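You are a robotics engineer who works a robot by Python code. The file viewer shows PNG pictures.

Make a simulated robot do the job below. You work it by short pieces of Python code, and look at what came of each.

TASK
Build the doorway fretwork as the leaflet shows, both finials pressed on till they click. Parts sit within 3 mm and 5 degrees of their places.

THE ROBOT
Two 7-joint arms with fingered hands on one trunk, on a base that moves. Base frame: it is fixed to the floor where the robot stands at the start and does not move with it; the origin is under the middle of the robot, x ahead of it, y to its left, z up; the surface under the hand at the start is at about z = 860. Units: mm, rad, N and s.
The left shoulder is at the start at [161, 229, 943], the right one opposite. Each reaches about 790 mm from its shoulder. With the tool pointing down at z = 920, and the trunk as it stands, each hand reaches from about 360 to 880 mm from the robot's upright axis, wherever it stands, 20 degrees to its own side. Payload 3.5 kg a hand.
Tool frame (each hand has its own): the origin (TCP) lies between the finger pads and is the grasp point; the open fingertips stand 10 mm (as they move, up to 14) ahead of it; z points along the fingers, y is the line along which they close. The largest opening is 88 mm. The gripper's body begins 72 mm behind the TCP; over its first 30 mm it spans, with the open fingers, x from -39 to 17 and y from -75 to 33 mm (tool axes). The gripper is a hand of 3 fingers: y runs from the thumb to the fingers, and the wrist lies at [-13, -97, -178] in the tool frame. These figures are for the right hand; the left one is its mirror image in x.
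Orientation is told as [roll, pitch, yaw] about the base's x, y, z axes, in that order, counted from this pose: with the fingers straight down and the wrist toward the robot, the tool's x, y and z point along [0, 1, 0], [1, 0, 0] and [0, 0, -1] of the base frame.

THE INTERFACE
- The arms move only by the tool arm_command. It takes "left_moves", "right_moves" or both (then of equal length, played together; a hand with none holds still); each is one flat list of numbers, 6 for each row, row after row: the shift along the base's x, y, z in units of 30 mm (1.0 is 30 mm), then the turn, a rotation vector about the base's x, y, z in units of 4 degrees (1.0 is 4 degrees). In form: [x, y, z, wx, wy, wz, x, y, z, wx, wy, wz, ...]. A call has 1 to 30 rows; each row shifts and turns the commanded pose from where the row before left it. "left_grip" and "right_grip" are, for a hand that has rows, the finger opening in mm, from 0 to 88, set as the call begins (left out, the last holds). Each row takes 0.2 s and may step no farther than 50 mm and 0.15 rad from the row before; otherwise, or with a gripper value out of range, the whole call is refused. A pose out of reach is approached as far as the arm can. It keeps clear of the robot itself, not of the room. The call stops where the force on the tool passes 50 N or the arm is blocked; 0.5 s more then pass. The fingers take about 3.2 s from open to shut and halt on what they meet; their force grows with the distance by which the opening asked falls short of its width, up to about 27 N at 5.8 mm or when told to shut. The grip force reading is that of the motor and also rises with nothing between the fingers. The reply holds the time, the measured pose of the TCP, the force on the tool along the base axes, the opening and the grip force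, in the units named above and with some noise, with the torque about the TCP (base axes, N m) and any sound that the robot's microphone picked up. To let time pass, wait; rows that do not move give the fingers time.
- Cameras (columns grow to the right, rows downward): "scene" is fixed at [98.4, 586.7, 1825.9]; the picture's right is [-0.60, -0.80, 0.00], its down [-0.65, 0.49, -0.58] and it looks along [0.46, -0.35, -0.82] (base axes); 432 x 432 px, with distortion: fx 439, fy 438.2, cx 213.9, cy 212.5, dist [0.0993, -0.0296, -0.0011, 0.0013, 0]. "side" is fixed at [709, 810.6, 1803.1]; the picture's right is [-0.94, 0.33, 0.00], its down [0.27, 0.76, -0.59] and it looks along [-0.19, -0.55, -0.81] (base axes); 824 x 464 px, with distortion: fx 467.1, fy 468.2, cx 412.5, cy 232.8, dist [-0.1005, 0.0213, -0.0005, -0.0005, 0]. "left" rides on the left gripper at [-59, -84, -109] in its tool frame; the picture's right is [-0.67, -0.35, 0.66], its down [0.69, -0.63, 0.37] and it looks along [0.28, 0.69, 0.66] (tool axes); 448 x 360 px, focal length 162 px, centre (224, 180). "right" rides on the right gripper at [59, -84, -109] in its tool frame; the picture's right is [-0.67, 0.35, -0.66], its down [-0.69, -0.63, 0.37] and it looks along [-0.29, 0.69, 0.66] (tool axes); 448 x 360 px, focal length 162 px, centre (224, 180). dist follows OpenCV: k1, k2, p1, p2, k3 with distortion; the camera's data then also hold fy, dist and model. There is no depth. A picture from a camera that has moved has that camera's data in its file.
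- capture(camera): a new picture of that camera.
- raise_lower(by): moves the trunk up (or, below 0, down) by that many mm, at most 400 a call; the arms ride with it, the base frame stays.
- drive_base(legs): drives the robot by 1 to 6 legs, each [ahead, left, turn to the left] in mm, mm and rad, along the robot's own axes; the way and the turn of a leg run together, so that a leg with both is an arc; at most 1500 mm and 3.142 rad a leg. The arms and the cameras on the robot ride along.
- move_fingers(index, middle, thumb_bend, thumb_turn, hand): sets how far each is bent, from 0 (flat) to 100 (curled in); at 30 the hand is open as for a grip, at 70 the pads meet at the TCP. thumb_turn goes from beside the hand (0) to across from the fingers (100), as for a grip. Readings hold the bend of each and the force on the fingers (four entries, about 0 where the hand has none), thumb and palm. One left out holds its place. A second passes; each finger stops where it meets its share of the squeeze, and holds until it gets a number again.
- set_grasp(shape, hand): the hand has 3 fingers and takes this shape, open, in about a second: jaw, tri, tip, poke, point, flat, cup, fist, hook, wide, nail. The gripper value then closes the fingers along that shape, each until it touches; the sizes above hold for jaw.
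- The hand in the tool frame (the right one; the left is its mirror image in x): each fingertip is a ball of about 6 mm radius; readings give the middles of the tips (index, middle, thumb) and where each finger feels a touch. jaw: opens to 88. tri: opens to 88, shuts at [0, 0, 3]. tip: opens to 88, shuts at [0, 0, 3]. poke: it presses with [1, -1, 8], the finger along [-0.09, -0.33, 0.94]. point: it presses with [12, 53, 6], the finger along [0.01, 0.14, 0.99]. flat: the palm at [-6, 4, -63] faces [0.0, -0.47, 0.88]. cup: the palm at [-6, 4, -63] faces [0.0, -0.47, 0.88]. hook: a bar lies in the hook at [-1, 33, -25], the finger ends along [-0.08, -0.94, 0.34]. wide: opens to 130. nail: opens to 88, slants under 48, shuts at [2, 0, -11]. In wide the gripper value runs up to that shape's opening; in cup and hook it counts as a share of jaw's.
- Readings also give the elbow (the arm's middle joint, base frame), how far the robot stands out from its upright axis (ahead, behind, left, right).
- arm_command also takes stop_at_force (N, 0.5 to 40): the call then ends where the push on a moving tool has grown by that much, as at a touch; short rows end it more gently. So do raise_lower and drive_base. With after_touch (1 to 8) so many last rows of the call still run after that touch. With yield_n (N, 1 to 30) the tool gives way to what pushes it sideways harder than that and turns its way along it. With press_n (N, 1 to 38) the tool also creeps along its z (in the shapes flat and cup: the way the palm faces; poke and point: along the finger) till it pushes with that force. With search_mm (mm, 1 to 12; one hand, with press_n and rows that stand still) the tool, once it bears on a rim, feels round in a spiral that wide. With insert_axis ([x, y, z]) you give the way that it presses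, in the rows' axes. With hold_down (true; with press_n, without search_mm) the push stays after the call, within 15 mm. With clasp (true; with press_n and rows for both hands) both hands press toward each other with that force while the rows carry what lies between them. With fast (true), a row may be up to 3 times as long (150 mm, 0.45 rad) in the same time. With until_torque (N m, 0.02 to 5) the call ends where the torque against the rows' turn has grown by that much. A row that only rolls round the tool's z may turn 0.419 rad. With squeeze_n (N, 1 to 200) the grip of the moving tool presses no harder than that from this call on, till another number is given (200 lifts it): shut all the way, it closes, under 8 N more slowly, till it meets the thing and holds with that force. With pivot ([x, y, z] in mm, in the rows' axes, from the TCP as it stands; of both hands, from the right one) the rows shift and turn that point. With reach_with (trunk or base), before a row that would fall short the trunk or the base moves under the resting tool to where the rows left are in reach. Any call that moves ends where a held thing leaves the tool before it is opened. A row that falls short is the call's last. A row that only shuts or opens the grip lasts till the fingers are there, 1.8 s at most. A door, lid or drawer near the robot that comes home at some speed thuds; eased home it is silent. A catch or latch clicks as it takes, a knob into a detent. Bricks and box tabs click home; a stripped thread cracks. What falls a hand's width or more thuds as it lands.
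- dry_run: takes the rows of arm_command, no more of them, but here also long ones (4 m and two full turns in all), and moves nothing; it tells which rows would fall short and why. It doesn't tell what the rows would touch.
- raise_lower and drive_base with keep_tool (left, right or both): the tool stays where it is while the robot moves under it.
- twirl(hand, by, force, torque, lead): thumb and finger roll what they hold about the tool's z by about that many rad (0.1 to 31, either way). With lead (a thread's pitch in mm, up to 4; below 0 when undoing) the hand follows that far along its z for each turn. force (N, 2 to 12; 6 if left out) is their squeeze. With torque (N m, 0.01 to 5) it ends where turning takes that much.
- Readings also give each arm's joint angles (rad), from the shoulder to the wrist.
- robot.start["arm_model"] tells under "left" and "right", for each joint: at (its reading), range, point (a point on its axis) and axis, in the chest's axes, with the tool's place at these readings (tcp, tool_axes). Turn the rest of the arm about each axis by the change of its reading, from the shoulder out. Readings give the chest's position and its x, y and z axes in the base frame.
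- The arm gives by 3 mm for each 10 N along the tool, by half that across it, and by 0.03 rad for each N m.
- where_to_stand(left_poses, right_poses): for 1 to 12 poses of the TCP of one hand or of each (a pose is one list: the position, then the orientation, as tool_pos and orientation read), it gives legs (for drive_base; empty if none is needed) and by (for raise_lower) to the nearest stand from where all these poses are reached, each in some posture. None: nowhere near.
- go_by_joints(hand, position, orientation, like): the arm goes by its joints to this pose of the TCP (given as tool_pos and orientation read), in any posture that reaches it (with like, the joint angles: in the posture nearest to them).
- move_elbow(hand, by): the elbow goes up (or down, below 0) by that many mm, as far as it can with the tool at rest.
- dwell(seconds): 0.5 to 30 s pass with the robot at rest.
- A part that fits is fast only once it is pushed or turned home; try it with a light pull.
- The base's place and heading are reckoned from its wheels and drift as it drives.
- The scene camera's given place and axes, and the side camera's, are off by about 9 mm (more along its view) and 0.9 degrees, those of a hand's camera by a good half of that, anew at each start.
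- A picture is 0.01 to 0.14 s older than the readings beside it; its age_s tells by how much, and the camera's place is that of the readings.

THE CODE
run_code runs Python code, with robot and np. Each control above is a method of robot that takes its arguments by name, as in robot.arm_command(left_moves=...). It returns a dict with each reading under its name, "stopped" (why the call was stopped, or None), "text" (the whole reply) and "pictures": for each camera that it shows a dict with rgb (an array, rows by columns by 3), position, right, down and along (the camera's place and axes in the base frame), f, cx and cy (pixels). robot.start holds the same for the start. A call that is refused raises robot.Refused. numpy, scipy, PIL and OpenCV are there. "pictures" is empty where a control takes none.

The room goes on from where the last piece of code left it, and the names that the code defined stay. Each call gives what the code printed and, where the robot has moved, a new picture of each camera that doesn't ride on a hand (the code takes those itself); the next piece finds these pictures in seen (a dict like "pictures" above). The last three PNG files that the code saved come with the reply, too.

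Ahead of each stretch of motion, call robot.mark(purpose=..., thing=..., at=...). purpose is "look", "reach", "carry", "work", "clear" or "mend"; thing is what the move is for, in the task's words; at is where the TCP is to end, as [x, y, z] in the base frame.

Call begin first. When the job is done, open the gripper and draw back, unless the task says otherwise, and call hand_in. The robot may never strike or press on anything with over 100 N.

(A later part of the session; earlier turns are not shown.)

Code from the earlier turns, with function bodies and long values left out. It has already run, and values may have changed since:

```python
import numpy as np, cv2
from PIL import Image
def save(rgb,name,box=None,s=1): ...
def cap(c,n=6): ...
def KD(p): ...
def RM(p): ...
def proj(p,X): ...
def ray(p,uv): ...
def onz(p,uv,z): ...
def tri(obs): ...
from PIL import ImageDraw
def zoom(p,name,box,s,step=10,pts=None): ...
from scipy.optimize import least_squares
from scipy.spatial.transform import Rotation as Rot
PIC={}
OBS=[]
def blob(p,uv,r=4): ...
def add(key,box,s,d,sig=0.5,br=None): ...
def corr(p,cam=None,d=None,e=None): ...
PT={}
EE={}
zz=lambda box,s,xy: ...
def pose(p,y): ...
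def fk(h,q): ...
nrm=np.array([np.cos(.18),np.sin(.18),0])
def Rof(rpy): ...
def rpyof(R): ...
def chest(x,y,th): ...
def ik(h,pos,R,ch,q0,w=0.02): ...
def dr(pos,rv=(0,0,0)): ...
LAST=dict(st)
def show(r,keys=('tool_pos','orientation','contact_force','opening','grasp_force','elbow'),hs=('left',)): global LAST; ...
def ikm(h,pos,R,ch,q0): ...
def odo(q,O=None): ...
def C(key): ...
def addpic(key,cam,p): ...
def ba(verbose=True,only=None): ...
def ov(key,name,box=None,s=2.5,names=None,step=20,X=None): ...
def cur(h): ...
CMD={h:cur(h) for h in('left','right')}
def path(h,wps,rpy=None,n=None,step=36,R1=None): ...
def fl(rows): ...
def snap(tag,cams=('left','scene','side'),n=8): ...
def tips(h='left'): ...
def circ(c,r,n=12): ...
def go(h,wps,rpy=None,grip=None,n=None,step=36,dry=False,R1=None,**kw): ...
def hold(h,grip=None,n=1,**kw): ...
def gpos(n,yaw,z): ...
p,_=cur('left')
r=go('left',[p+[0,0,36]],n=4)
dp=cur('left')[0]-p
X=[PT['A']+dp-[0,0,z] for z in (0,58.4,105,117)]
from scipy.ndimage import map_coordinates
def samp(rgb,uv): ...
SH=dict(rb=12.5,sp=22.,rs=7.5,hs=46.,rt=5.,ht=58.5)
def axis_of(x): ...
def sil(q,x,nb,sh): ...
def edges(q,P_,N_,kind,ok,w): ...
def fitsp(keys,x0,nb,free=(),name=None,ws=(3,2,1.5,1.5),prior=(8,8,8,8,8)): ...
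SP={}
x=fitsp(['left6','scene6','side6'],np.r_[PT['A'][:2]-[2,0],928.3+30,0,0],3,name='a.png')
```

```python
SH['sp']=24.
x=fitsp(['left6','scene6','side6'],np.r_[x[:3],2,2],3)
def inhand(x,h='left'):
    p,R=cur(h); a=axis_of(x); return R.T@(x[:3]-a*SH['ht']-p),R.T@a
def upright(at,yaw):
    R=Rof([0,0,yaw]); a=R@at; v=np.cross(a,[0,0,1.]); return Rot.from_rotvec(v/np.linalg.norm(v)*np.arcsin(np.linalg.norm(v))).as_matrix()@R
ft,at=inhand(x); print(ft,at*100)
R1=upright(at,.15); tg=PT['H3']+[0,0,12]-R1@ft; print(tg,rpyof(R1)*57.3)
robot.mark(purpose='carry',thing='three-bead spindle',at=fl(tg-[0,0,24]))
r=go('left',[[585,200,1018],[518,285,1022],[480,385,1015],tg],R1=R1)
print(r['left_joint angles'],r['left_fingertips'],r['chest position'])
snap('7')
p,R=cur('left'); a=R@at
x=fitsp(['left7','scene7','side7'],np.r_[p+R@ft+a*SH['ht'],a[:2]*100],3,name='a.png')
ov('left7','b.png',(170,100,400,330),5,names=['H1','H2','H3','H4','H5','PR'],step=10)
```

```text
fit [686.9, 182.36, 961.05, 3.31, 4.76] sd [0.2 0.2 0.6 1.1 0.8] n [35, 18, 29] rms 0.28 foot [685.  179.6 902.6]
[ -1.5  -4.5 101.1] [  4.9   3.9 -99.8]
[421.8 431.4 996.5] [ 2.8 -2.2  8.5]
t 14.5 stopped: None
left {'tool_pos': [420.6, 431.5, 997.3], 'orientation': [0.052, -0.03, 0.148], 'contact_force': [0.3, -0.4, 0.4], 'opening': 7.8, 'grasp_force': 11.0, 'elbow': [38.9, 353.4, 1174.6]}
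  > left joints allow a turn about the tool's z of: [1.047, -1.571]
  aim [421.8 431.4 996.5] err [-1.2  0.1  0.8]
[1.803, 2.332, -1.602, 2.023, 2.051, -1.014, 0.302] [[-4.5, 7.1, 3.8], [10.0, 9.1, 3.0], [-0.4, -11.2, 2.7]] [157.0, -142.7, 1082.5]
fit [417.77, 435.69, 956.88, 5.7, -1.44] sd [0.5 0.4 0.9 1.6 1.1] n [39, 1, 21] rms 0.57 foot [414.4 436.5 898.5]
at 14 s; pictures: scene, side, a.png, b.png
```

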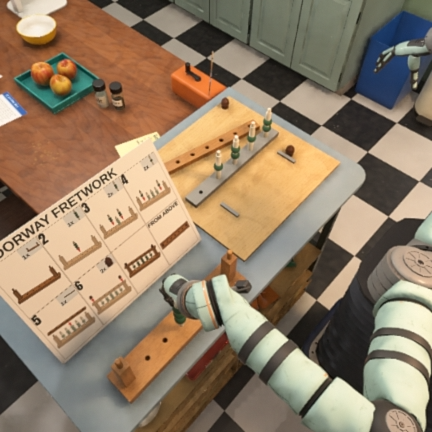

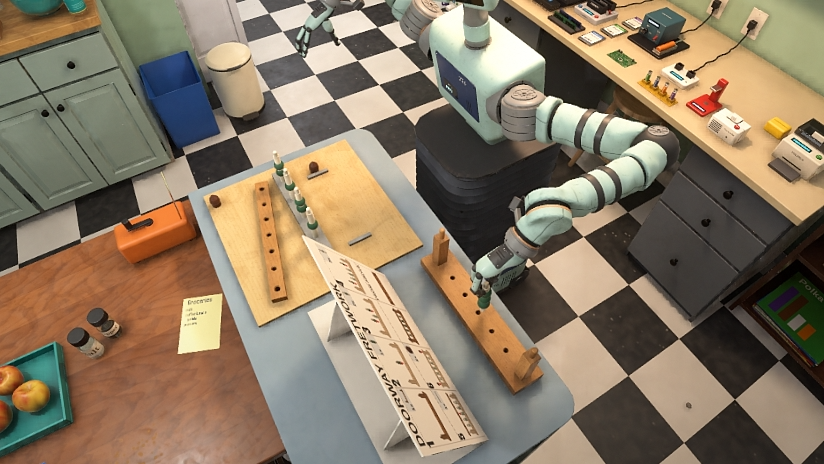

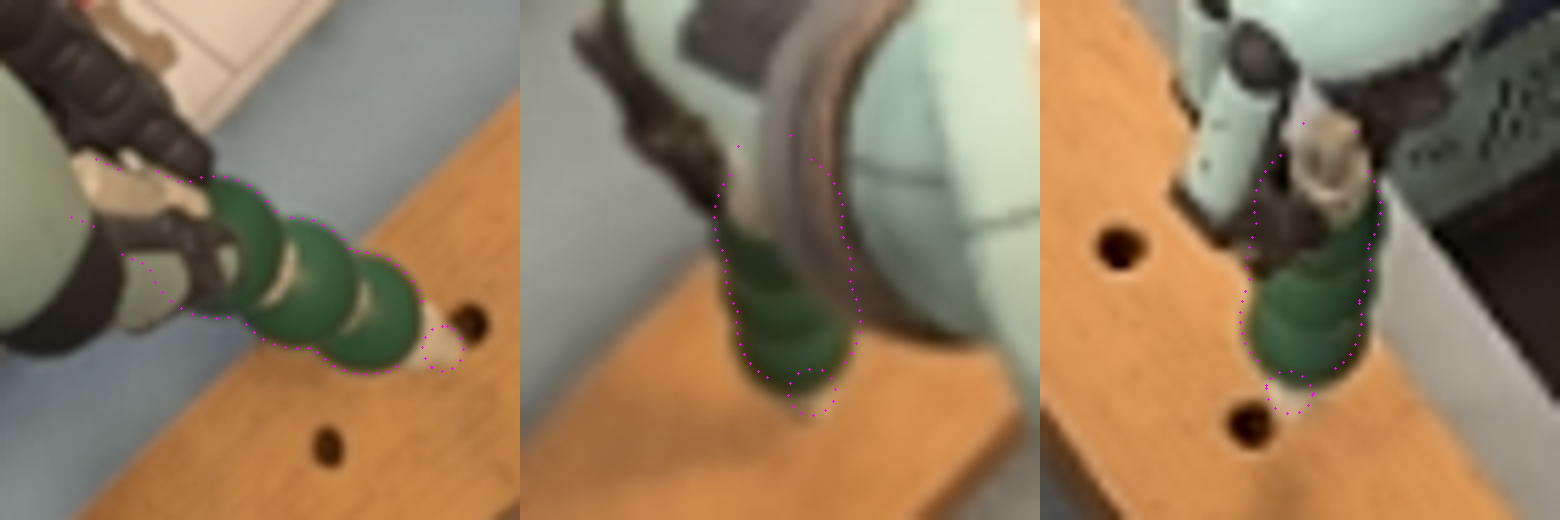

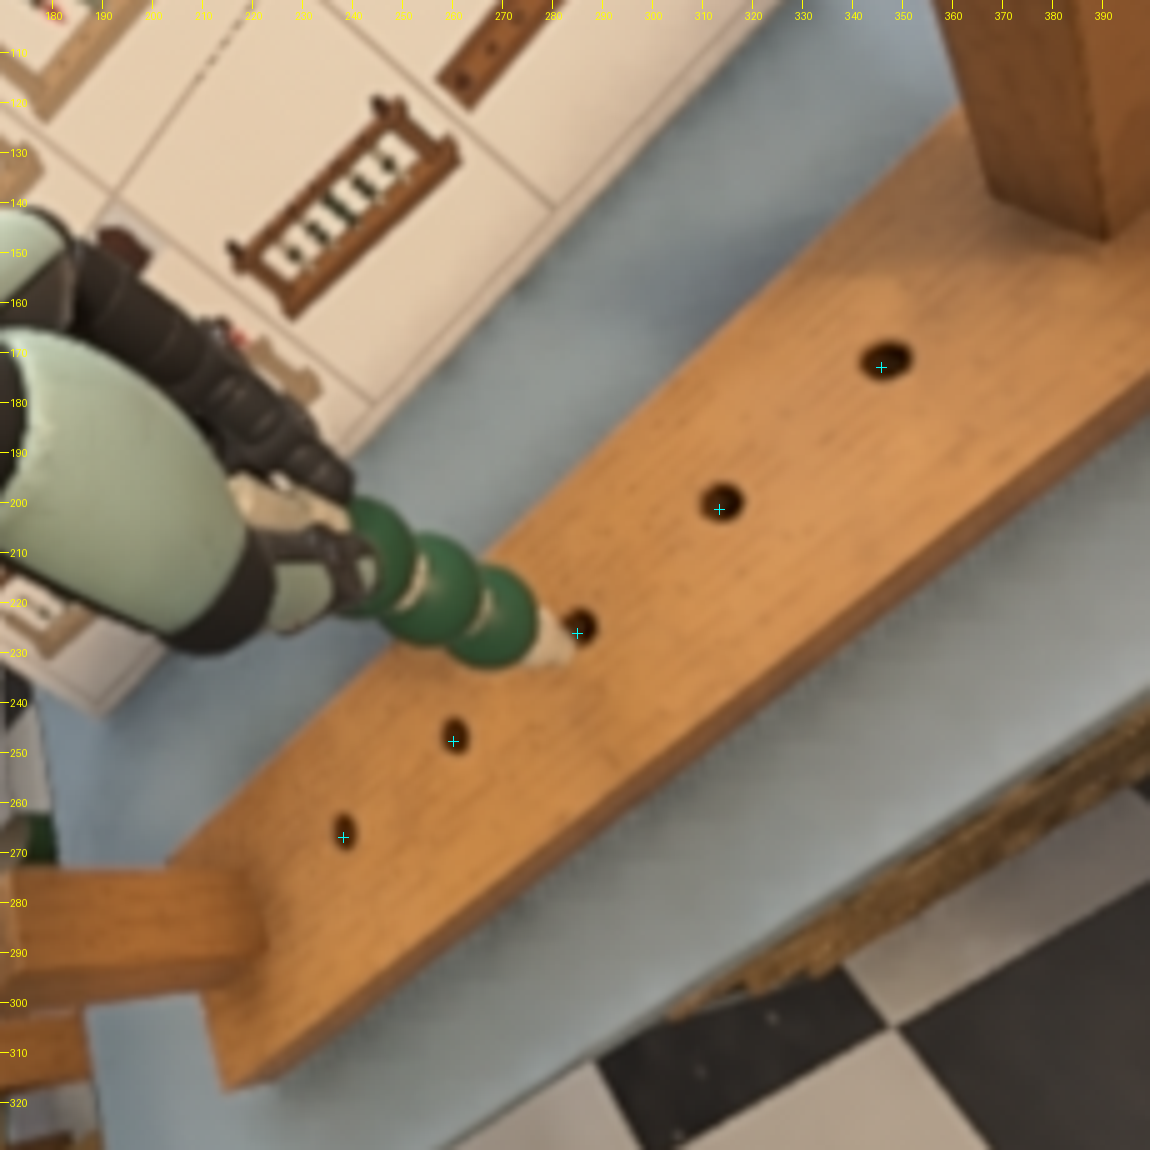

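```python
def addholes(key,names,r=8,sig=.2):
    q=C(key)
    for n in names: OBS.append((key,n,blob(PIC[key],proj(q,PT[n])[0],r),sig))
addholes('left7',['H1','H2','H4','H5'])
ba(only=['H1','H2','H3','H4','H5','PR','PL','C','E'])
print(EE['left7'])
def edges(q,P_,N_,kind,ok,w):
    uv=proj(q,P_); n=proj(q,P_+N_*.5)-uv; n/=np.linalg.norm(n,axis=1)[:,None]
    s=np.arange(-w-2,w+2.01,.25); pr=samp(q['rgb'],uv[:,None]+n[:,None]*s[None,:,None]); out=[]
    for i in np.where(ok)[0]:
        if not(3<uv[i,0]<q['rgb'].shape[1]-4 and 3<uv[i,1]<q['rgb'].shape[0]-4): continue
        g=np.linalg.norm(pr[i,4:]-pr[i,:-4],axis=1); sg=s[2:-2]; g2=np.where(np.abs(sg)<=w,g,0); j=g2.argmax()
        if g[j]<8 or abs(sg[j])>=w: continue
        ci=pr[i,max(j+2-7,0)]; co=pr[i,min(j+2+7,len(s)-1)]
        if kind[i]==0 and not(ci[1]>ci[0]*1.02 and ci[1]>1.25*ci[2] and ci[1]<135 and co[0]>90 and co.sum()>ci.sum()+70): continue
        if kind[i]==1 and not(ci[0]>130 and ci[2]>80 and ci[0]>ci[1]*1.05 and co[0]>95 and ci.sum()>co.sum()): continue
        m=(np.abs(sg-sg[j])<=1); ww=np.clip(g[m]-.6*g[j],0,None); e=(ww*sg[m]).sum()/ww.sum()
        out.append((i,uv[i]+n[i]*e,n[i]))
    return out
x=fitsp(['left7','scene7','side7'],x-[0,0,2,0,0],3,name='a.png')
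print(inhand(x), PT['H3'])
```

```text
scene0 rms 0.19 []
side0 rms 0.20 []
left0 rms 0.25 []
right0 rms 0.24 []
scene2 rms 0.06 []
left2 rms 0.24 []
right2 rms 0.21 []
left3 rms 0.30 []
scene3 rms 0.27 []
side3 rms 0.20 []
left7 rms 0.06 []
{0: array([-1. ,  0.8, -3. ])}
scene [ -1.7   1.9   1.1 -15.    2.4  -0.3] [3.1 2.9 2.3 2.6 2.9 2.6]
side [-1.1  0.7  9.4 -1.5 10.1  7.8] [3.1 2.7 2.  2.7 2.9 2.4]
left [-4.3  6.3 -5.7  4.2 -1.7 -0.5] [0.8 0.8 1.1 2.  2.4 1.7]
right [ -3.5  -1.8   5.9  11.1  -5.4 -10.2] [1.5 1.6 1.5 3.6 3.  2.6]
C [716.2  46.7 986.9] [0.9 0.8 1. ]
E [742.2 -89.9 986.9] [1.2 1.1 1. ]
H5 [439.7 334.7 884.2] [0.9 0.7 1.1]
H4 [430.7 384.  884.3] [0.9 0.8 1.1]
H3 [421.6 433.3 884.2] [1.  0.8 1.1]
H2 [412.6 482.4 884.3] [1.  0.9 1.1]
H1 [403.6 531.8 884.3] [1.  1.  1.1]
PR [ 450.2  280.8 1001.2] [1.  0.9 1.5]
PL [ 393.4  585.5 1001.1] [1.3 1.2 1.5]
[-0.1  0.1  0.  -0.8 -0.4 -0.4]
fit [418.02, 436.13, 956.66, 5.14, -1.72] sd [0.2 0.2 0.5 1.  0.8] n [44, 15, 30] rms 0.23 foot [415.  437.1 898.2]
(array([ 1.2, -7.7, 99.1]), array([ 0. ,  0.1, -1. ])) [421.6 433.3 884.2]
at 14 s; pictures: a.png
```

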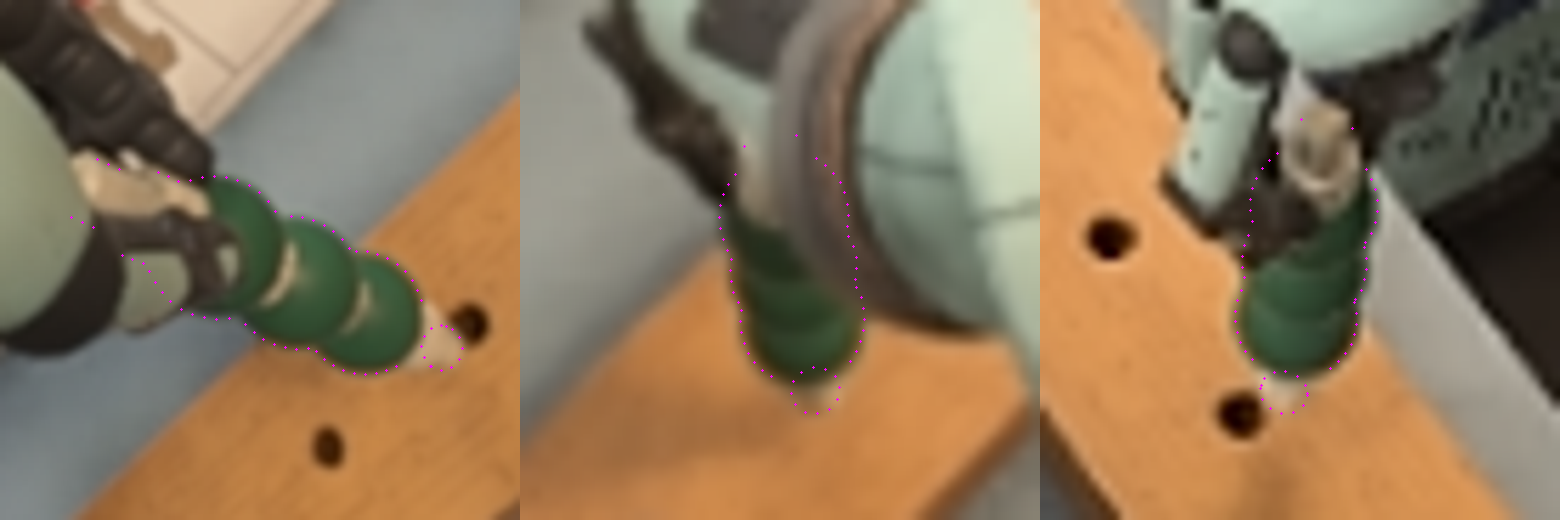

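```python
NS=[8]
def meas(nb,ft,at,name='a.png'):
    t=str(NS[0]); NS[0]+=1; snap(t)
    p,R=cur('left'); a=R@at
    x=fitsp([c+t for c in('left','scene','side')],np.r_[p+R@ft+a*SH['ht'],a[:2]*100],nb,name=name)
    f2,a2=inhand(x); print('in hand',f2,a2*100,'tag',t); return x,f2,a2
ft,at=inhand(x)
R1=upright(at,.15); tg=PT['H3']+[0,0,5]-R1@ft
r=go('left',[tg],R1=R1,n=3)
x,ft,at=meas(3,ft,at); print(PT['H3'])
```

```text
t 15.4 stopped: None
left {'tool_pos': [422.5, 430.2, 987.7], 'orientation': [0.026, -0.085, 0.149], 'contact_force': [0.7, 0.5, 0.0], 'opening': 7.8, 'grasp_force': 10.3, 'elbow': [28.0, 352.5, 1164.9]}
  > left joints allow a turn about the tool's z of: [1.047, -1.745]
  aim [422.1 429.4 988.5] err [ 0.4  0.8 -0.8]
fit [422.06, 434.03, 945.98, 0.45, 0.8] sd [0.3 0.2 0.6 1.1 0.9] n [41, 4, 27] rms 0.17 foot [421.8 433.6 887.5]
in hand [ 0.8 -8.7 99.9] [  3.3   9.1 -99.5] tag 8
[421.6 433.3 884.2]
at 15 s; pictures: scene, side, a.png
```

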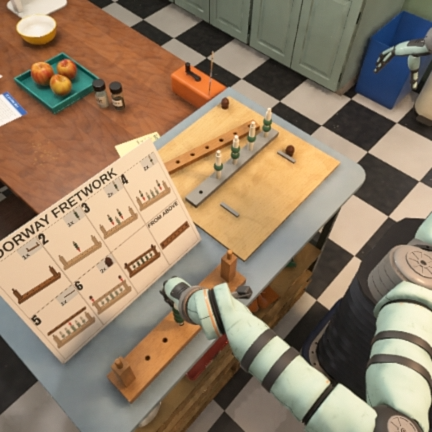

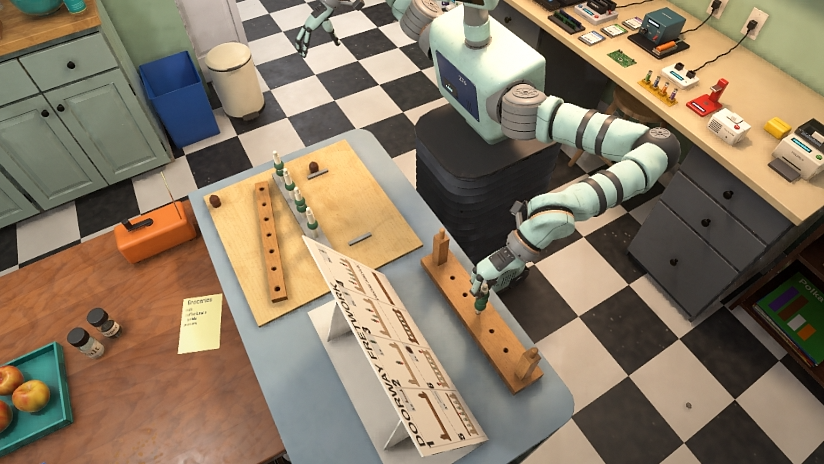

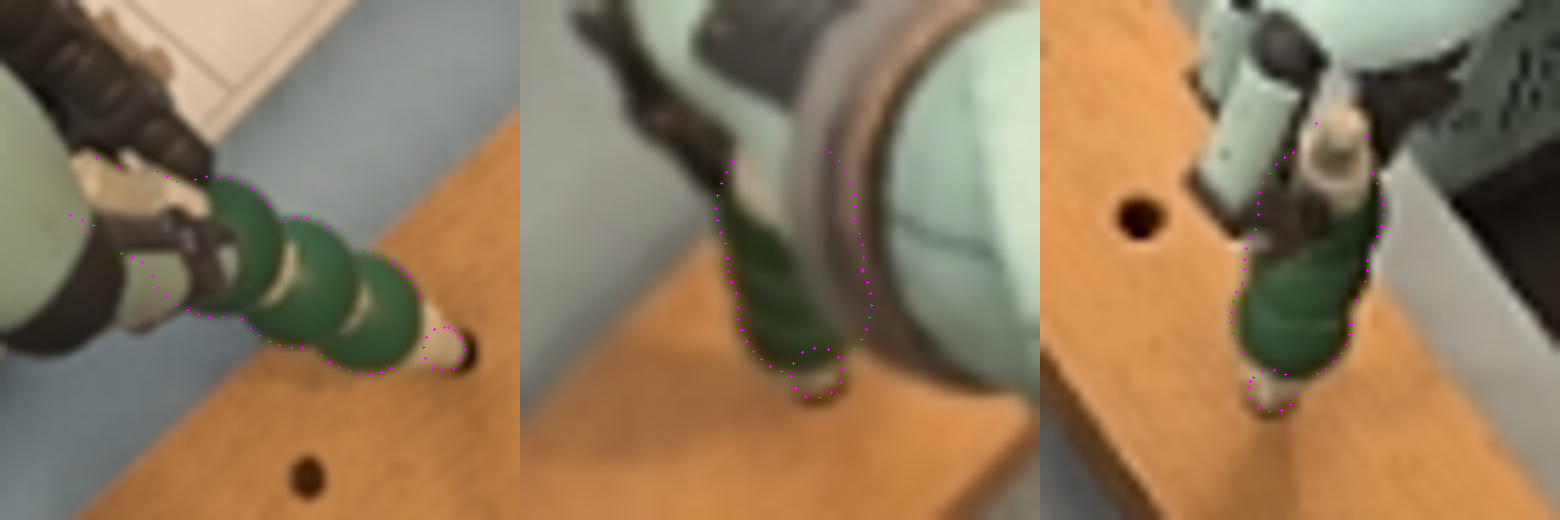

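```python
p,_=cur('left')
robot.mark(purpose='work',thing='three-bead spindle',at=fl(p-[0,0,16]))
r=go('left',[p+[-.2,-.3,-18]],n=8,stop_at_force=4)
print(r['left_fingertips'],r['left_finger forces'],r['left_wrist_torque'])
x,ft,at=meas(3,ft,at); print(PT['H3'])
```

```text
t 17.5 stopped: None
left {'tool_pos': [421.8, 429.0, 970.5], 'orientation': [0.026, -0.085, 0.149], 'contact_force': [-0.2, 0.5, 2.4], 'opening': 8.8, 'grasp_force': 11.8, 'elbow': [32.1, 355.0, 1165.9]}
  > left joints allow a turn about the tool's z of: [1.047, -1.745]
  aim [422.3 429.9 969.7] err [-0.5 -0.9  0.8]
[[-4.9, 6.6, 2.8], [10.0, 9.1, 3.0], [1.0, -11.0, 1.3]] [4.6, 6.9, 0.0, 0.1, 9.7, 0.0] [0.01, 0.01, -0.01]
fit [421.27, 433.71, 928.53, 0.89, 1.11] sd [0.3 0.2 0.5 1.  0.9] n [39, 6, 27] rms 0.18 foot [420.8 433.1 870. ]
in hand [  1.6  -9.  100.1] [  3.6   9.5 -99.5] tag 9
[421.6 433.3 884.2]
at 17 s; pictures: scene, side, a.png
```

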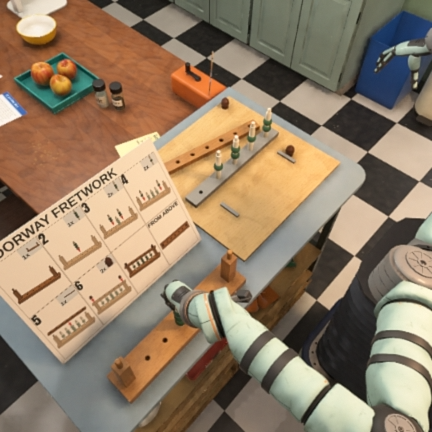

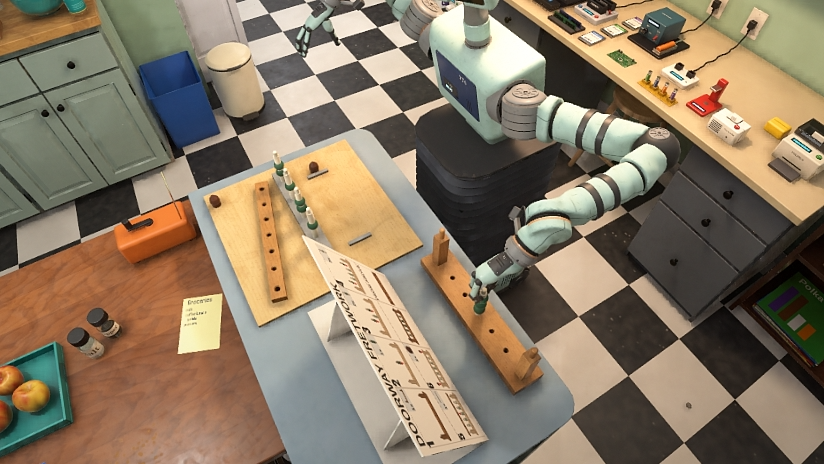

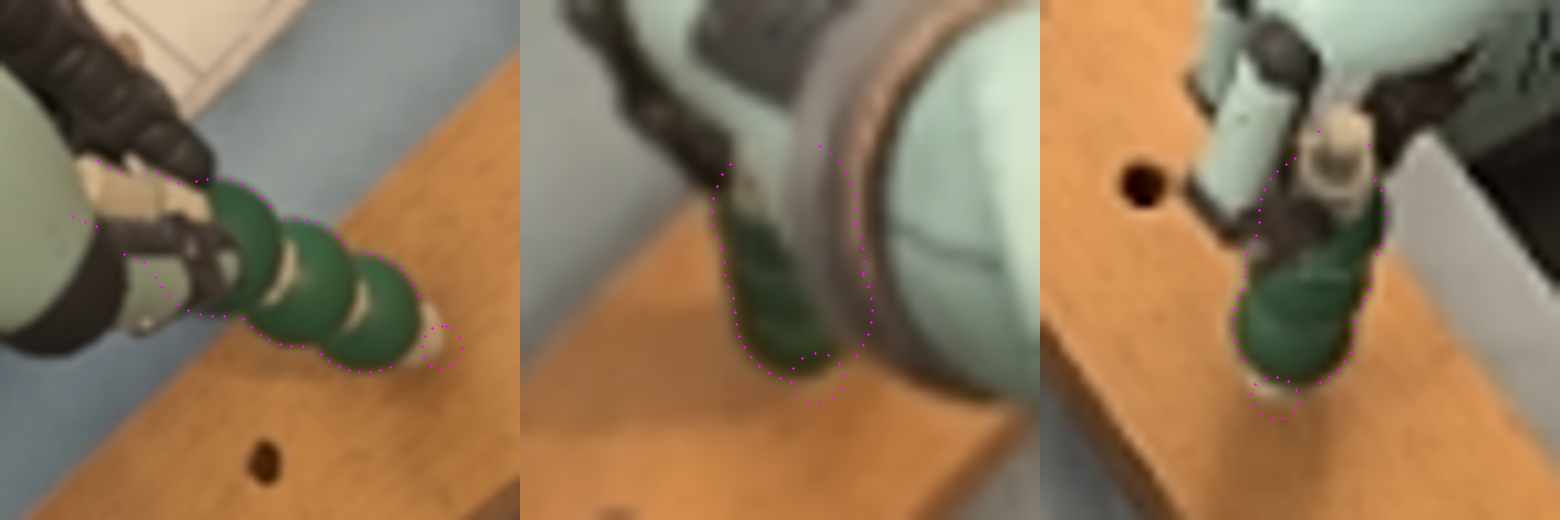

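```python
r=hold('left',n=3,press_n=6,insert_axis=[0,0,-1])
x,ft,at=meas(3,ft,at)
```

```text
t 18.3 stopped: None
left {'tool_pos': [423.6, 430.2, 971.2], 'orientation': [0.028, -0.087, 0.151], 'contact_force': [0.0, -0.1, 6.0], 'opening': 7.7, 'grasp_force': 15.2, 'fingertips': [[-4.9, 6.6, 2.8], [10.0, 9.1, 3.0], [1.0, -11.0, 1.3]], 'finger forces': [7.3, 10.0, 0.0, 0.0, 13.4, 0.0]}
  > left joints allow a turn about the tool's z of: [1.047, -1.745]
fit [422.23, 433.84, 929.38, 2.3, 1.35] sd [0.3 0.3 0.5 1.1 0.9] n [39, 5, 28] rms 0.19 foot [420.9 433.  870.9]
in hand [  0.4 -11.   99.8] [  3.8  11.1 -99.3] tag 10
at 18 s; pictures: scene, side, a.png
```

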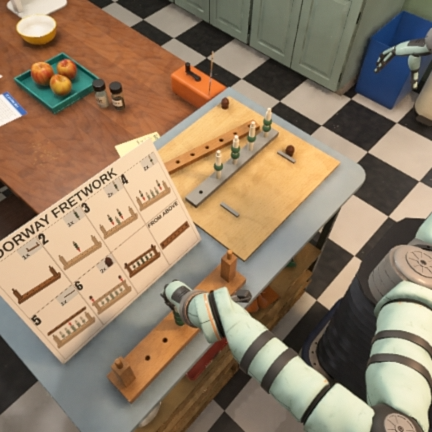

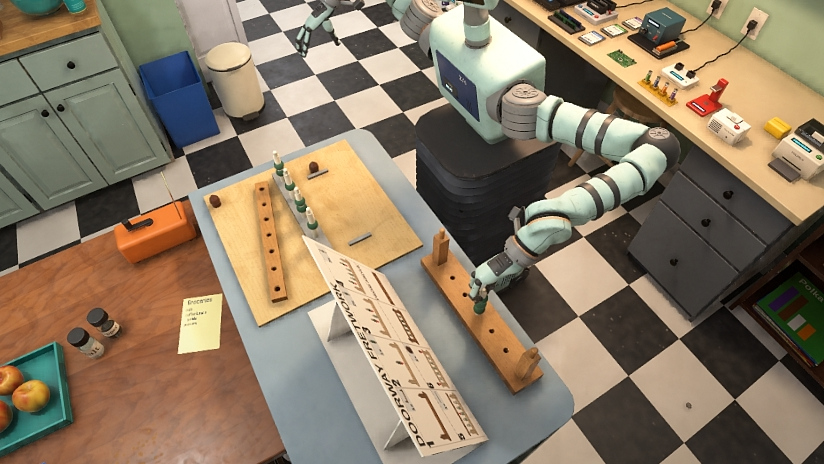

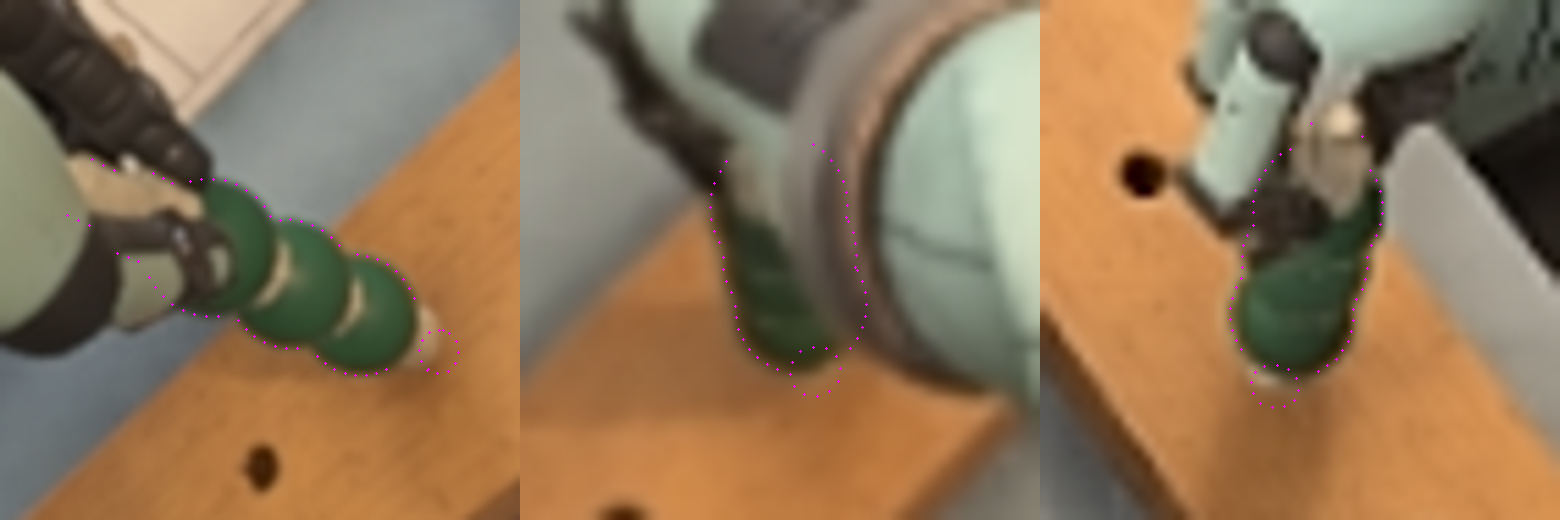

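```python
def release_and_reach(n,yaw,z,thing_old,thing_new,via):
    p,_=cur('left')
    robot.mark(purpose='clear',thing=thing_old,at=fl([p[0],p[1],1020]))
    hold('left',grip=32)
    g=gpos(n,yaw,z)
    CMD['left']=cur('left'); p=CMD['left'][0]
    r1,e=path('left',[[p[0],p[1],1012]],n=2); CMD['left']=e
    r2,e=path('left',[[p[0]+8,p[1]-8,1032]]+via+[[g[0]-10,g[1]+8,1028],[g[0],g[1],1005]],[0,0,yaw],step=42); CMD['left']=e
    r3,e=path('left',[g],n=3)
    rows=np.r_[r1,r2,r3]; t=robot.dry_run(left_moves=fl(rows))['text']; assert t.startswith('every row'),t
    robot.mark(purpose='reach',thing=thing_new,at=fl(g))
    r=show(robot.arm_command(left_moves=fl(rows))); print(len(rows),'aim',g,'err',cur('left')[0]-g)
def look_rack(n,nb,placed):
    t=str(NS[0]); NS[0]+=1; snap(t)
    x=fitsp([c+t for c in('left','scene','side')],np.r_[PT[n][:2],928.3,0,0],nb,name='a.png')
    p,R=cur('left'); print('centre at grip height, tool frame',R.T@(x[:3]+axis_of(x)*(p[2]-3-x[2])-p),'tag',t)
    for hname,b in placed: fitsp(['scene'+t,'side'+t],np.r_[PT[hname][:2],929,0,0],b,name='b.png'); print('  ',hname,PT[hname])
    return x
OFF=np.array([2.3,-0.3,0])
release_and_reach('C',0.0,965,'three-bead spindle','two-bead spindle',[[520,290,1045],[625,125,1045]])
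x=look_rack('C',2,[('H3',3)])
```

```text
t 20.4 stopped: None
left {'tool_pos': [423.7, 431.2, 970.8], 'orientation': [0.026, -0.085, 0.15], 'contact_force': [-0.6, -0.8, -0.3], 'opening': 32.1, 'grasp_force': 0.1, 'fingertips': [[-4.7, 21.7, 3.1], [9.4, 22.0, 2.7], [0.2, -23.4, 1.6]], 'finger forces': [0.0, 0.0, 0.0, 0.1, 0.0, 0.1]}
  > left joints allow a turn about the tool's z of: [1.047, -1.745]
t 25.6 stopped: None
left {'tool_pos': [715.9, 42.8, 963.0], 'orientation': [0.001, 0.002, 0.005], 'contact_force': [-0.1, 0.3, 0.1], 'opening': 33.1, 'grasp_force': 0.0, 'elbow': [419.8, 265.4, 1158.2]}
  > left joints allow a turn about the tool's z of: [1.92, -1.745]
20 aim [716.5  44.4 965. ] err [-0.6 -1.6 -2. ]
fit [716.49, 45.72, 929.6, -0.33, -0.61] sd [0.2 0.2 0.6 1.  0.8] n [31, 12, 34] rms 0.22 foot [716.7  46.1 871.1]
centre at grip height, tool frame [2.7 0.5 3. ] tag 11
fit [421.45, 433.29, 930.3, -0.28, -0.85] sd [0.2 0.2 1.  1.1 1.1] n [31, 37] rms 0.11 foot [421.6 433.8 871.8]
   H3 [421.6 433.3 884.2]
at 26 s; pictures: scene, side, a.png, b.png
```

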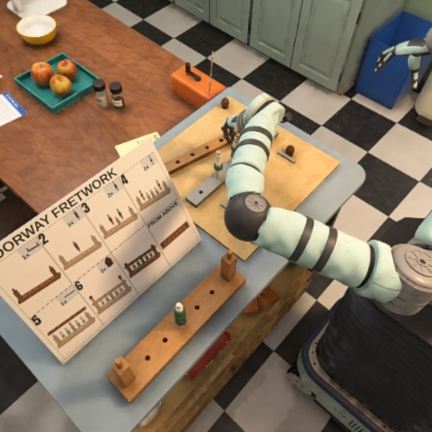

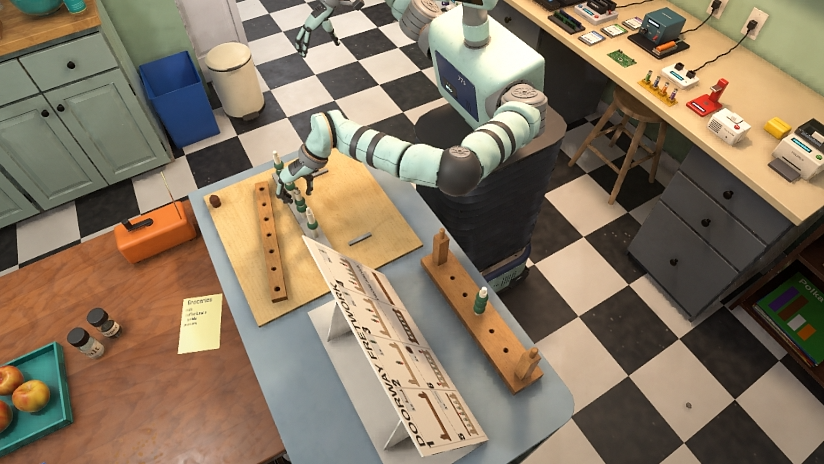

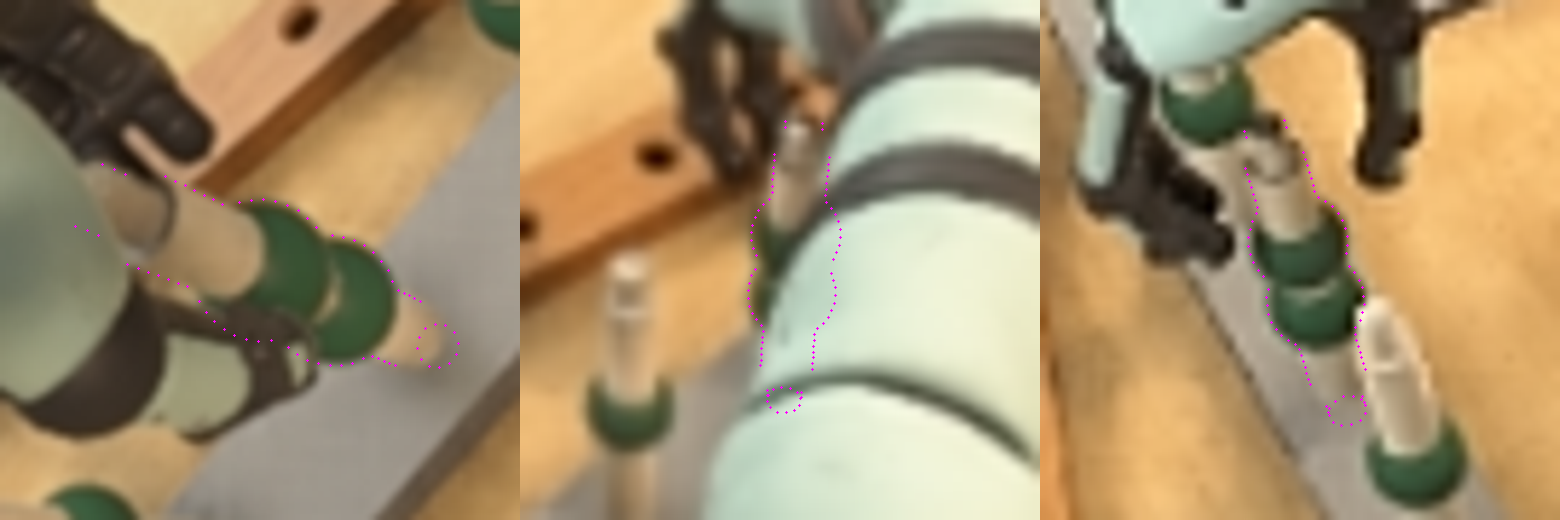

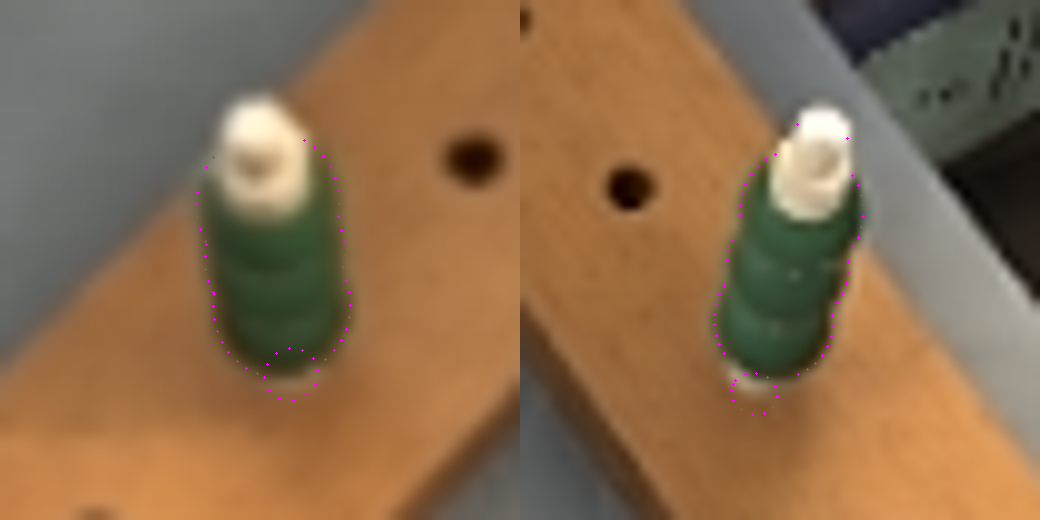

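```python
def grip_lift(x,nb,thing,hole,sq=15):
    hold('left',grip=0,n=1,squeeze_n=sq); print(LAST.get('left_touch'))
    assert 4<LAST['left_opening']<17
    ft,at=inhand(np.r_[x[:3],0,0])
    robot.mark(purpose='carry',thing=thing,at=fl(gpos(hole,.1,966)))
    p,_=cur('left'); r=go('left',[p+[0,0,36]],n=3); print(r['left_fingertips'],r['left_finger forces'])
    return meas(nb,ft,at)
x,ft,at=grip_lift(x,2,'two-bead spindle','H2')
```

```text
t 27.3 stopped: None
left {'tool_pos': [716.5, 44.0, 963.5], 'orientation': [0.001, 0.002, 0.005], 'contact_force': [0.5, -0.1, -0.1], 'opening': 10.2, 'grasp_force': 10.5, 'fingertips': [[-4.9, 8.2, 2.8], [8.5, 6.8, 3.1], [-0.5, -13.9, 2.0]], 'finger forces': [6.0, 3.8, 0.1, 0.1, 8.8, 0.0]}
  > left joints allow a turn about the tool's z of: [1.92, -1.745]
[[-2.7, 4.8, 3.1], [7.0, 3.6, 3.9], [0.1, -8.5, 1.9]]
t 28.3 stopped: None
left {'tool_pos': [714.7, 42.5, 999.0], 'orientation': [0.001, 0.002, 0.003], 'contact_force': [-0.2, 0.5, 0.4], 'opening': 7.2, 'grasp_force': 10.7, 'elbow': [414.8, 261.3, 1172.9]}
  > left joints allow a turn about the tool's z of: [1.745, -1.745]
  aim [716.5  44.  999.5] err [-1.8 -1.5 -0.5]
[[-4.9, 8.2, 2.8], [9.4, 7.4, 2.4], [-0.3, -12.0, 2.2]] [5.5, 3.9, 0.0, 0.0, 8.7, 0.0]
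fit [714.03, 43.99, 964.27, -0.45, -0.6] sd [0.2 0.2 0.5 1.4 1.2] n [28, 9, 34] rms 0.19 foot [714.3  44.3 905.8]
in hand [ 1.7 -0.2 93.2] [  -0.5   -0.7 -100. ] tag 12
at 28 s; pictures: scene, side, a.png
```

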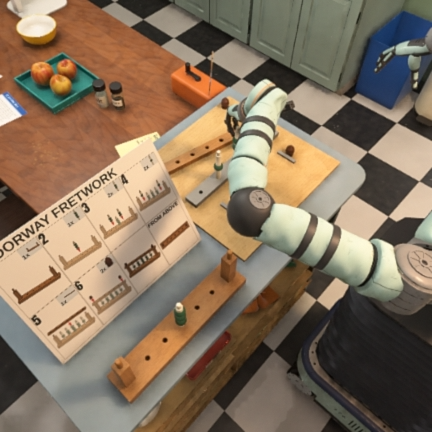

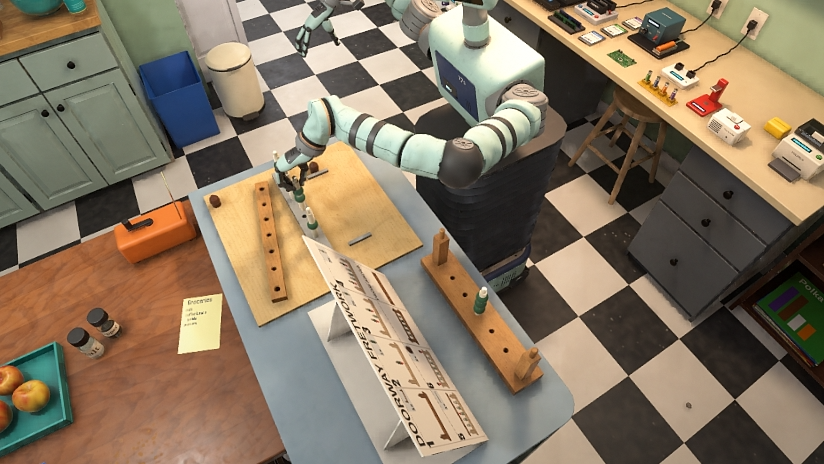

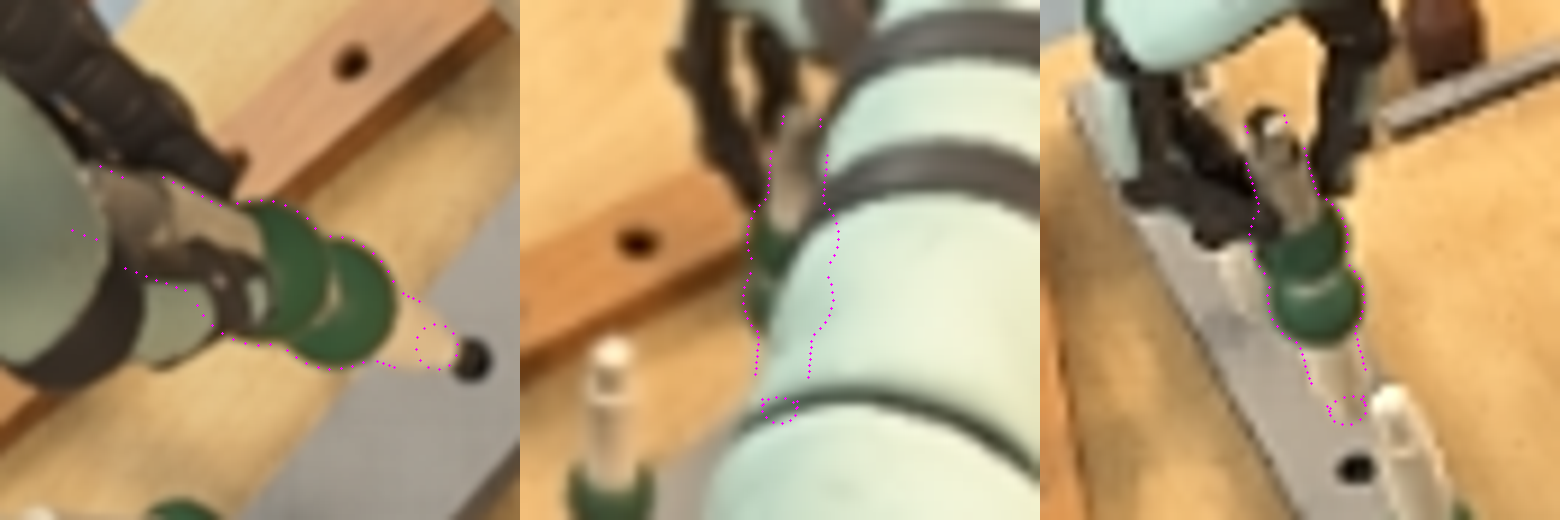

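```python
def carry(hole,via,yaw,nb,ft,at):
    R1=upright(at,yaw); tg=PT[hole]+[0,0,7]-R1@ft
    r=go('left',via+[tg+nrm*35+[0,0,18],tg],R1=R1,step=40)
    print(r['left_joint angles'],r['left_fingertips'])
    x,ft,at=meas(nb,ft,at); t=str(NS[0]-1); q=C('left'+t)
    for n in FREE:
        if n!=hole:
            uv=proj(q,PT[n])[0]
            if 10<uv[0]<437 and 10<uv[1]<349: print(n,'seen off by',onz(q,blob(q,uv,8),PT[n][2])-PT[n])
    print(hole,PT[hole]); return x,ft,at
FREE=['H1','H2','H4','H5']
x,ft,at=carry('H2',[[650,72,1012],[565,180,1025],[518,285,1025],[490,420,1018]],.15,2,ft,at)
```

```text
t 32.8 stopped: None
left {'tool_pos': [415.0, 481.2, 983.2], 'orientation': [-0.006, 0.005, 0.152], 'contact_force': [0.0, 0.4, -0.9], 'opening': 8.8, 'grasp_force': 10.6, 'elbow': [54.1, 363.5, 1178.8]}
  > left joints allow a turn about the tool's z of: [0.698, -1.92]
  aim [413.7 481.3 984.5] err [ 1.3 -0.1 -1.3]
[1.752, 2.264, -1.663, 1.782, 2.26, -1.005, 0.037] [[-4.9, 8.2, 2.8], [8.7, 7.0, 3.9], [-1.0, -12.2, 2.0]]
fit [413.44, 482.3, 948.86, 0.6, 2.9] sd [0.5 0.4 1.  2.4 2.3] n [33, 0, 16] rms 0.22 foot [413.1 480.6 890.4]
in hand [ 0.3 -1.5 92.8] [   2.2    0.5 -100. ] tag 13
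H1 seen off by [-1.1 -2.2  0. ]
H4 seen off by [-1.  -1.3  0. ]
H5 seen off by [-0.9 -1.1  0. ]
H2 [412.6 482.4 884.3]
at 33 s; pictures: scene, side, a.png
```

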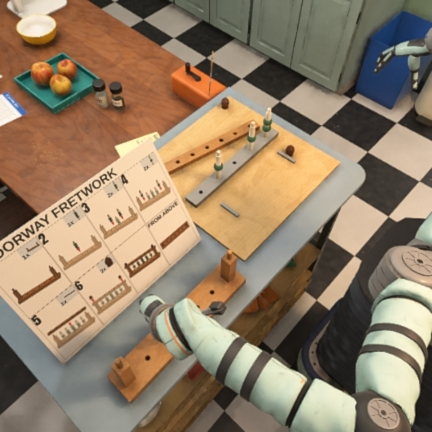

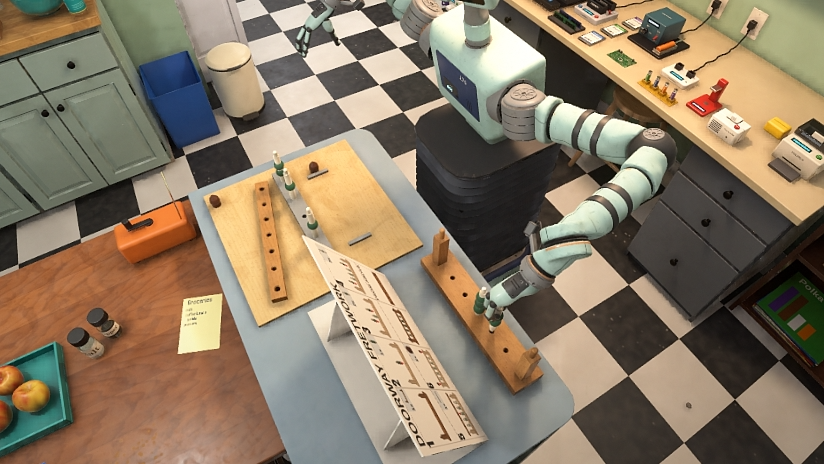

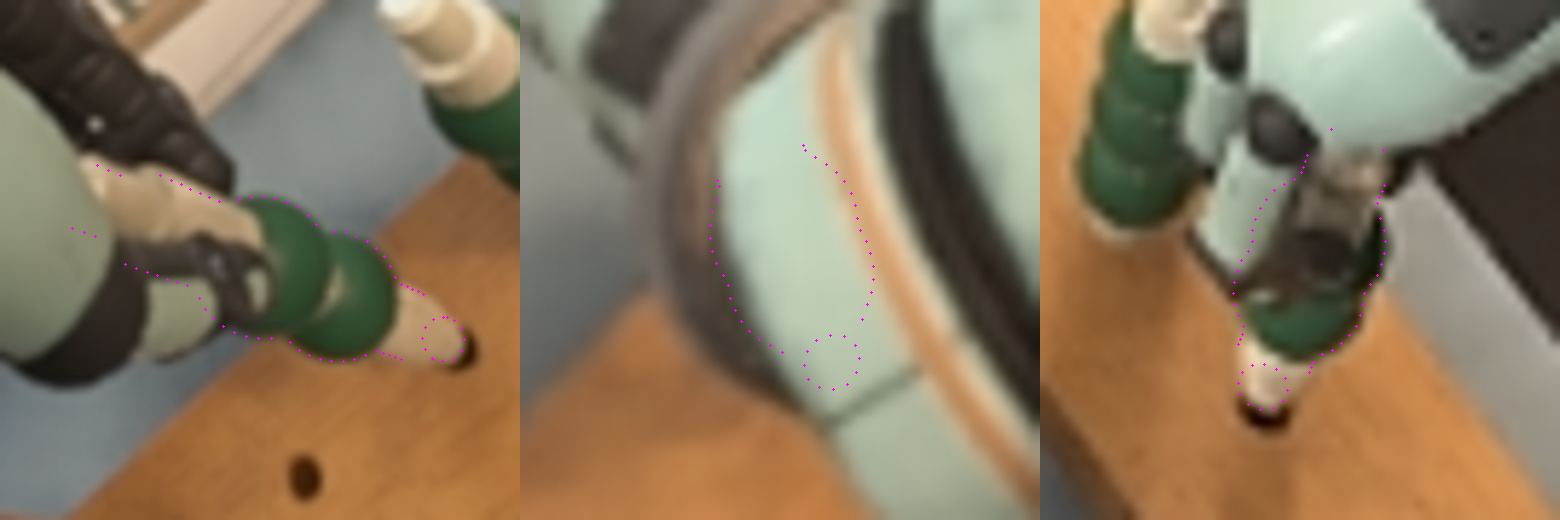

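```python
def register(key,obs):
    def f(e):
        q=odo(corr(PIC[key],e=e)); return np.r_[np.concatenate([(proj(q,X)[0]-uv)/.2 for X,uv in obs]),e/np.array([1,1,1,3,3,3])]
    s=least_squares(f,np.zeros(6),loss='soft_l1'); EE[key]=s.x; print('reg',s.x,'res',s.fun[:-6]*.2)
def reg_holes(key,names):
    EE.pop(key,None); q=C(key); obs=[]
    for n in names:
        uv=proj(q,PT[n])[0]
        if 12<uv[0]<435 and 12<uv[1]<347:
            b=blob(q,uv,8)
            if np.linalg.norm(b-uv)<3.5: obs.append((PT[n],b))
    if obs: register(key,obs)
def tool2w(key,v,h='left'):
    rd=PIC[key]['rd']; X=np.array(rd[h+'_tool_pos'])+Rof(rd[h+'_orientation'])@np.array(v)
    q0=corr(PIC[key]); q=C(key); return q['position']+RM(q).T@(RM(q0)@(X-q0['position']))
def fitsp(keys,x0,nb,name=None,ws=(3,2,1.5,1.5),prior=(8,8,8,8,8),grip=None,marks=None):
    qs=[C(k) for k in keys]; x00=np.array(x0,float); x=x00.copy()
    for w in ws:
        E=[edges(q,*sil(q,x,nb,SH),w) for q in qs]
        def f(x):
            r=[(x[:5]-x00)/np.array(prior)*.3]
            if grip is not None: r.append(np.cross(grip-x[:3],axis_of(x))*.7)
            for q,e in zip(qs,E):
                if not e: continue
                uv=proj(q,sil(q,x,nb,SH)[0][[a[0] for a in e]])
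                r.append(((uv-np.array([a[1] for a in e]))*np.array([a[2] for a in e])).sum(1))
            return np.concatenate(r)
        s=least_squares(f,x,loss='soft_l1',f_scale=.3*w/1.5); x=s.x
    sd=np.sqrt(np.diag(np.linalg.inv(s.jac.T@s.jac)))*.3
    print('fit',np.round(x,2).tolist(),'sd',sd,'n',[len(e) for e in E],'rms %.2f'%np.sqrt(np.mean(s.fun**2)),'foot',x[:3]-axis_of(x)*SH['ht'])
    if name:
        ims=[]
        for q,e in zip(qs,E):
            if len(e)<3 and len(qs)>2: continue
            P_,_,_,ok=sil(q,x,nb,SH); uv=proj(q,np.r_[P_[ok],circ(x[:3]-axis_of(x)*SH['ht'],5)]); m=(uv.min(0)+uv.max(0))/2; hw=int((uv.max(0)-uv.min(0)).max()/2+8)
            b=(int(m[0])-hw,int(m[1])-hw,int(m[0])+hw,int(m[1])+hw); sc_=560/(2*hw)
            im=Image.fromarray(q['rgb'].clip(0,255).astype(np.uint8)).crop(b).resize((560,560),Image.BICUBIC); d=ImageDraw.Draw(im)
            for u,v in (uv-b[:2]+.5)*sc_: d.ellipse([u-1,v-1,u+1,v+1],fill=(255,0,255))
            if marks is not None:
                for u,v in (proj(q,marks)-b[:2]+.5)*sc_: d.ellipse([u-1,v-1,u+1,v+1],fill=(0,255,255))
            ims.append(np.array(im))
        Image.fromarray(np.hstack(ims)).save(name)
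    return x
def meas2(hole,nb,ft,at,t=None):
    if t is None: t=str(NS[0]); NS[0]+=1; snap(t)
    k='left'+t; reg_holes(k,[n for n in FREE if n!=hole])
    f0=tool2w(k,ft); a=tool2w(k,ft+at)-f0
    tp=np.array(PIC[k]['rd']['left_fingertips']); gp=np.array([(tp[0,0]+tp[1,0])/2-.3,tp[2,1]+11.5,3])
    x=fitsp([c+t for c in('left','scene','side')],np.r_[f0+a*SH['ht'],a[:2]*100],nb,name='a.png',grip=tool2w(k,gp),marks=circ(PT[hole],5.4))
    print('hole - foot',PT[hole]-(x[:3]-axis_of(x)*SH['ht']),'tag',t); return x
SH['ht']=59.5
x=meas2('H2',2,ft,at,'13')
```

```text
reg [-1.4 -0.   0.1  0.4 -1.9  1.2] res [-0.1 -0.  -0.  -0.   0.   0. ]
fit [413.77, 483.36, 950.56, 0.66, 2.95] sd [0.2 0.2 0.4 1.  0.9] n [35, 0, 17] rms 0.19 foot [413.4 481.6 891.1]
hole - foot [-0.7  0.8 -6.8] tag 13
at 33 s; pictures: a.png
```

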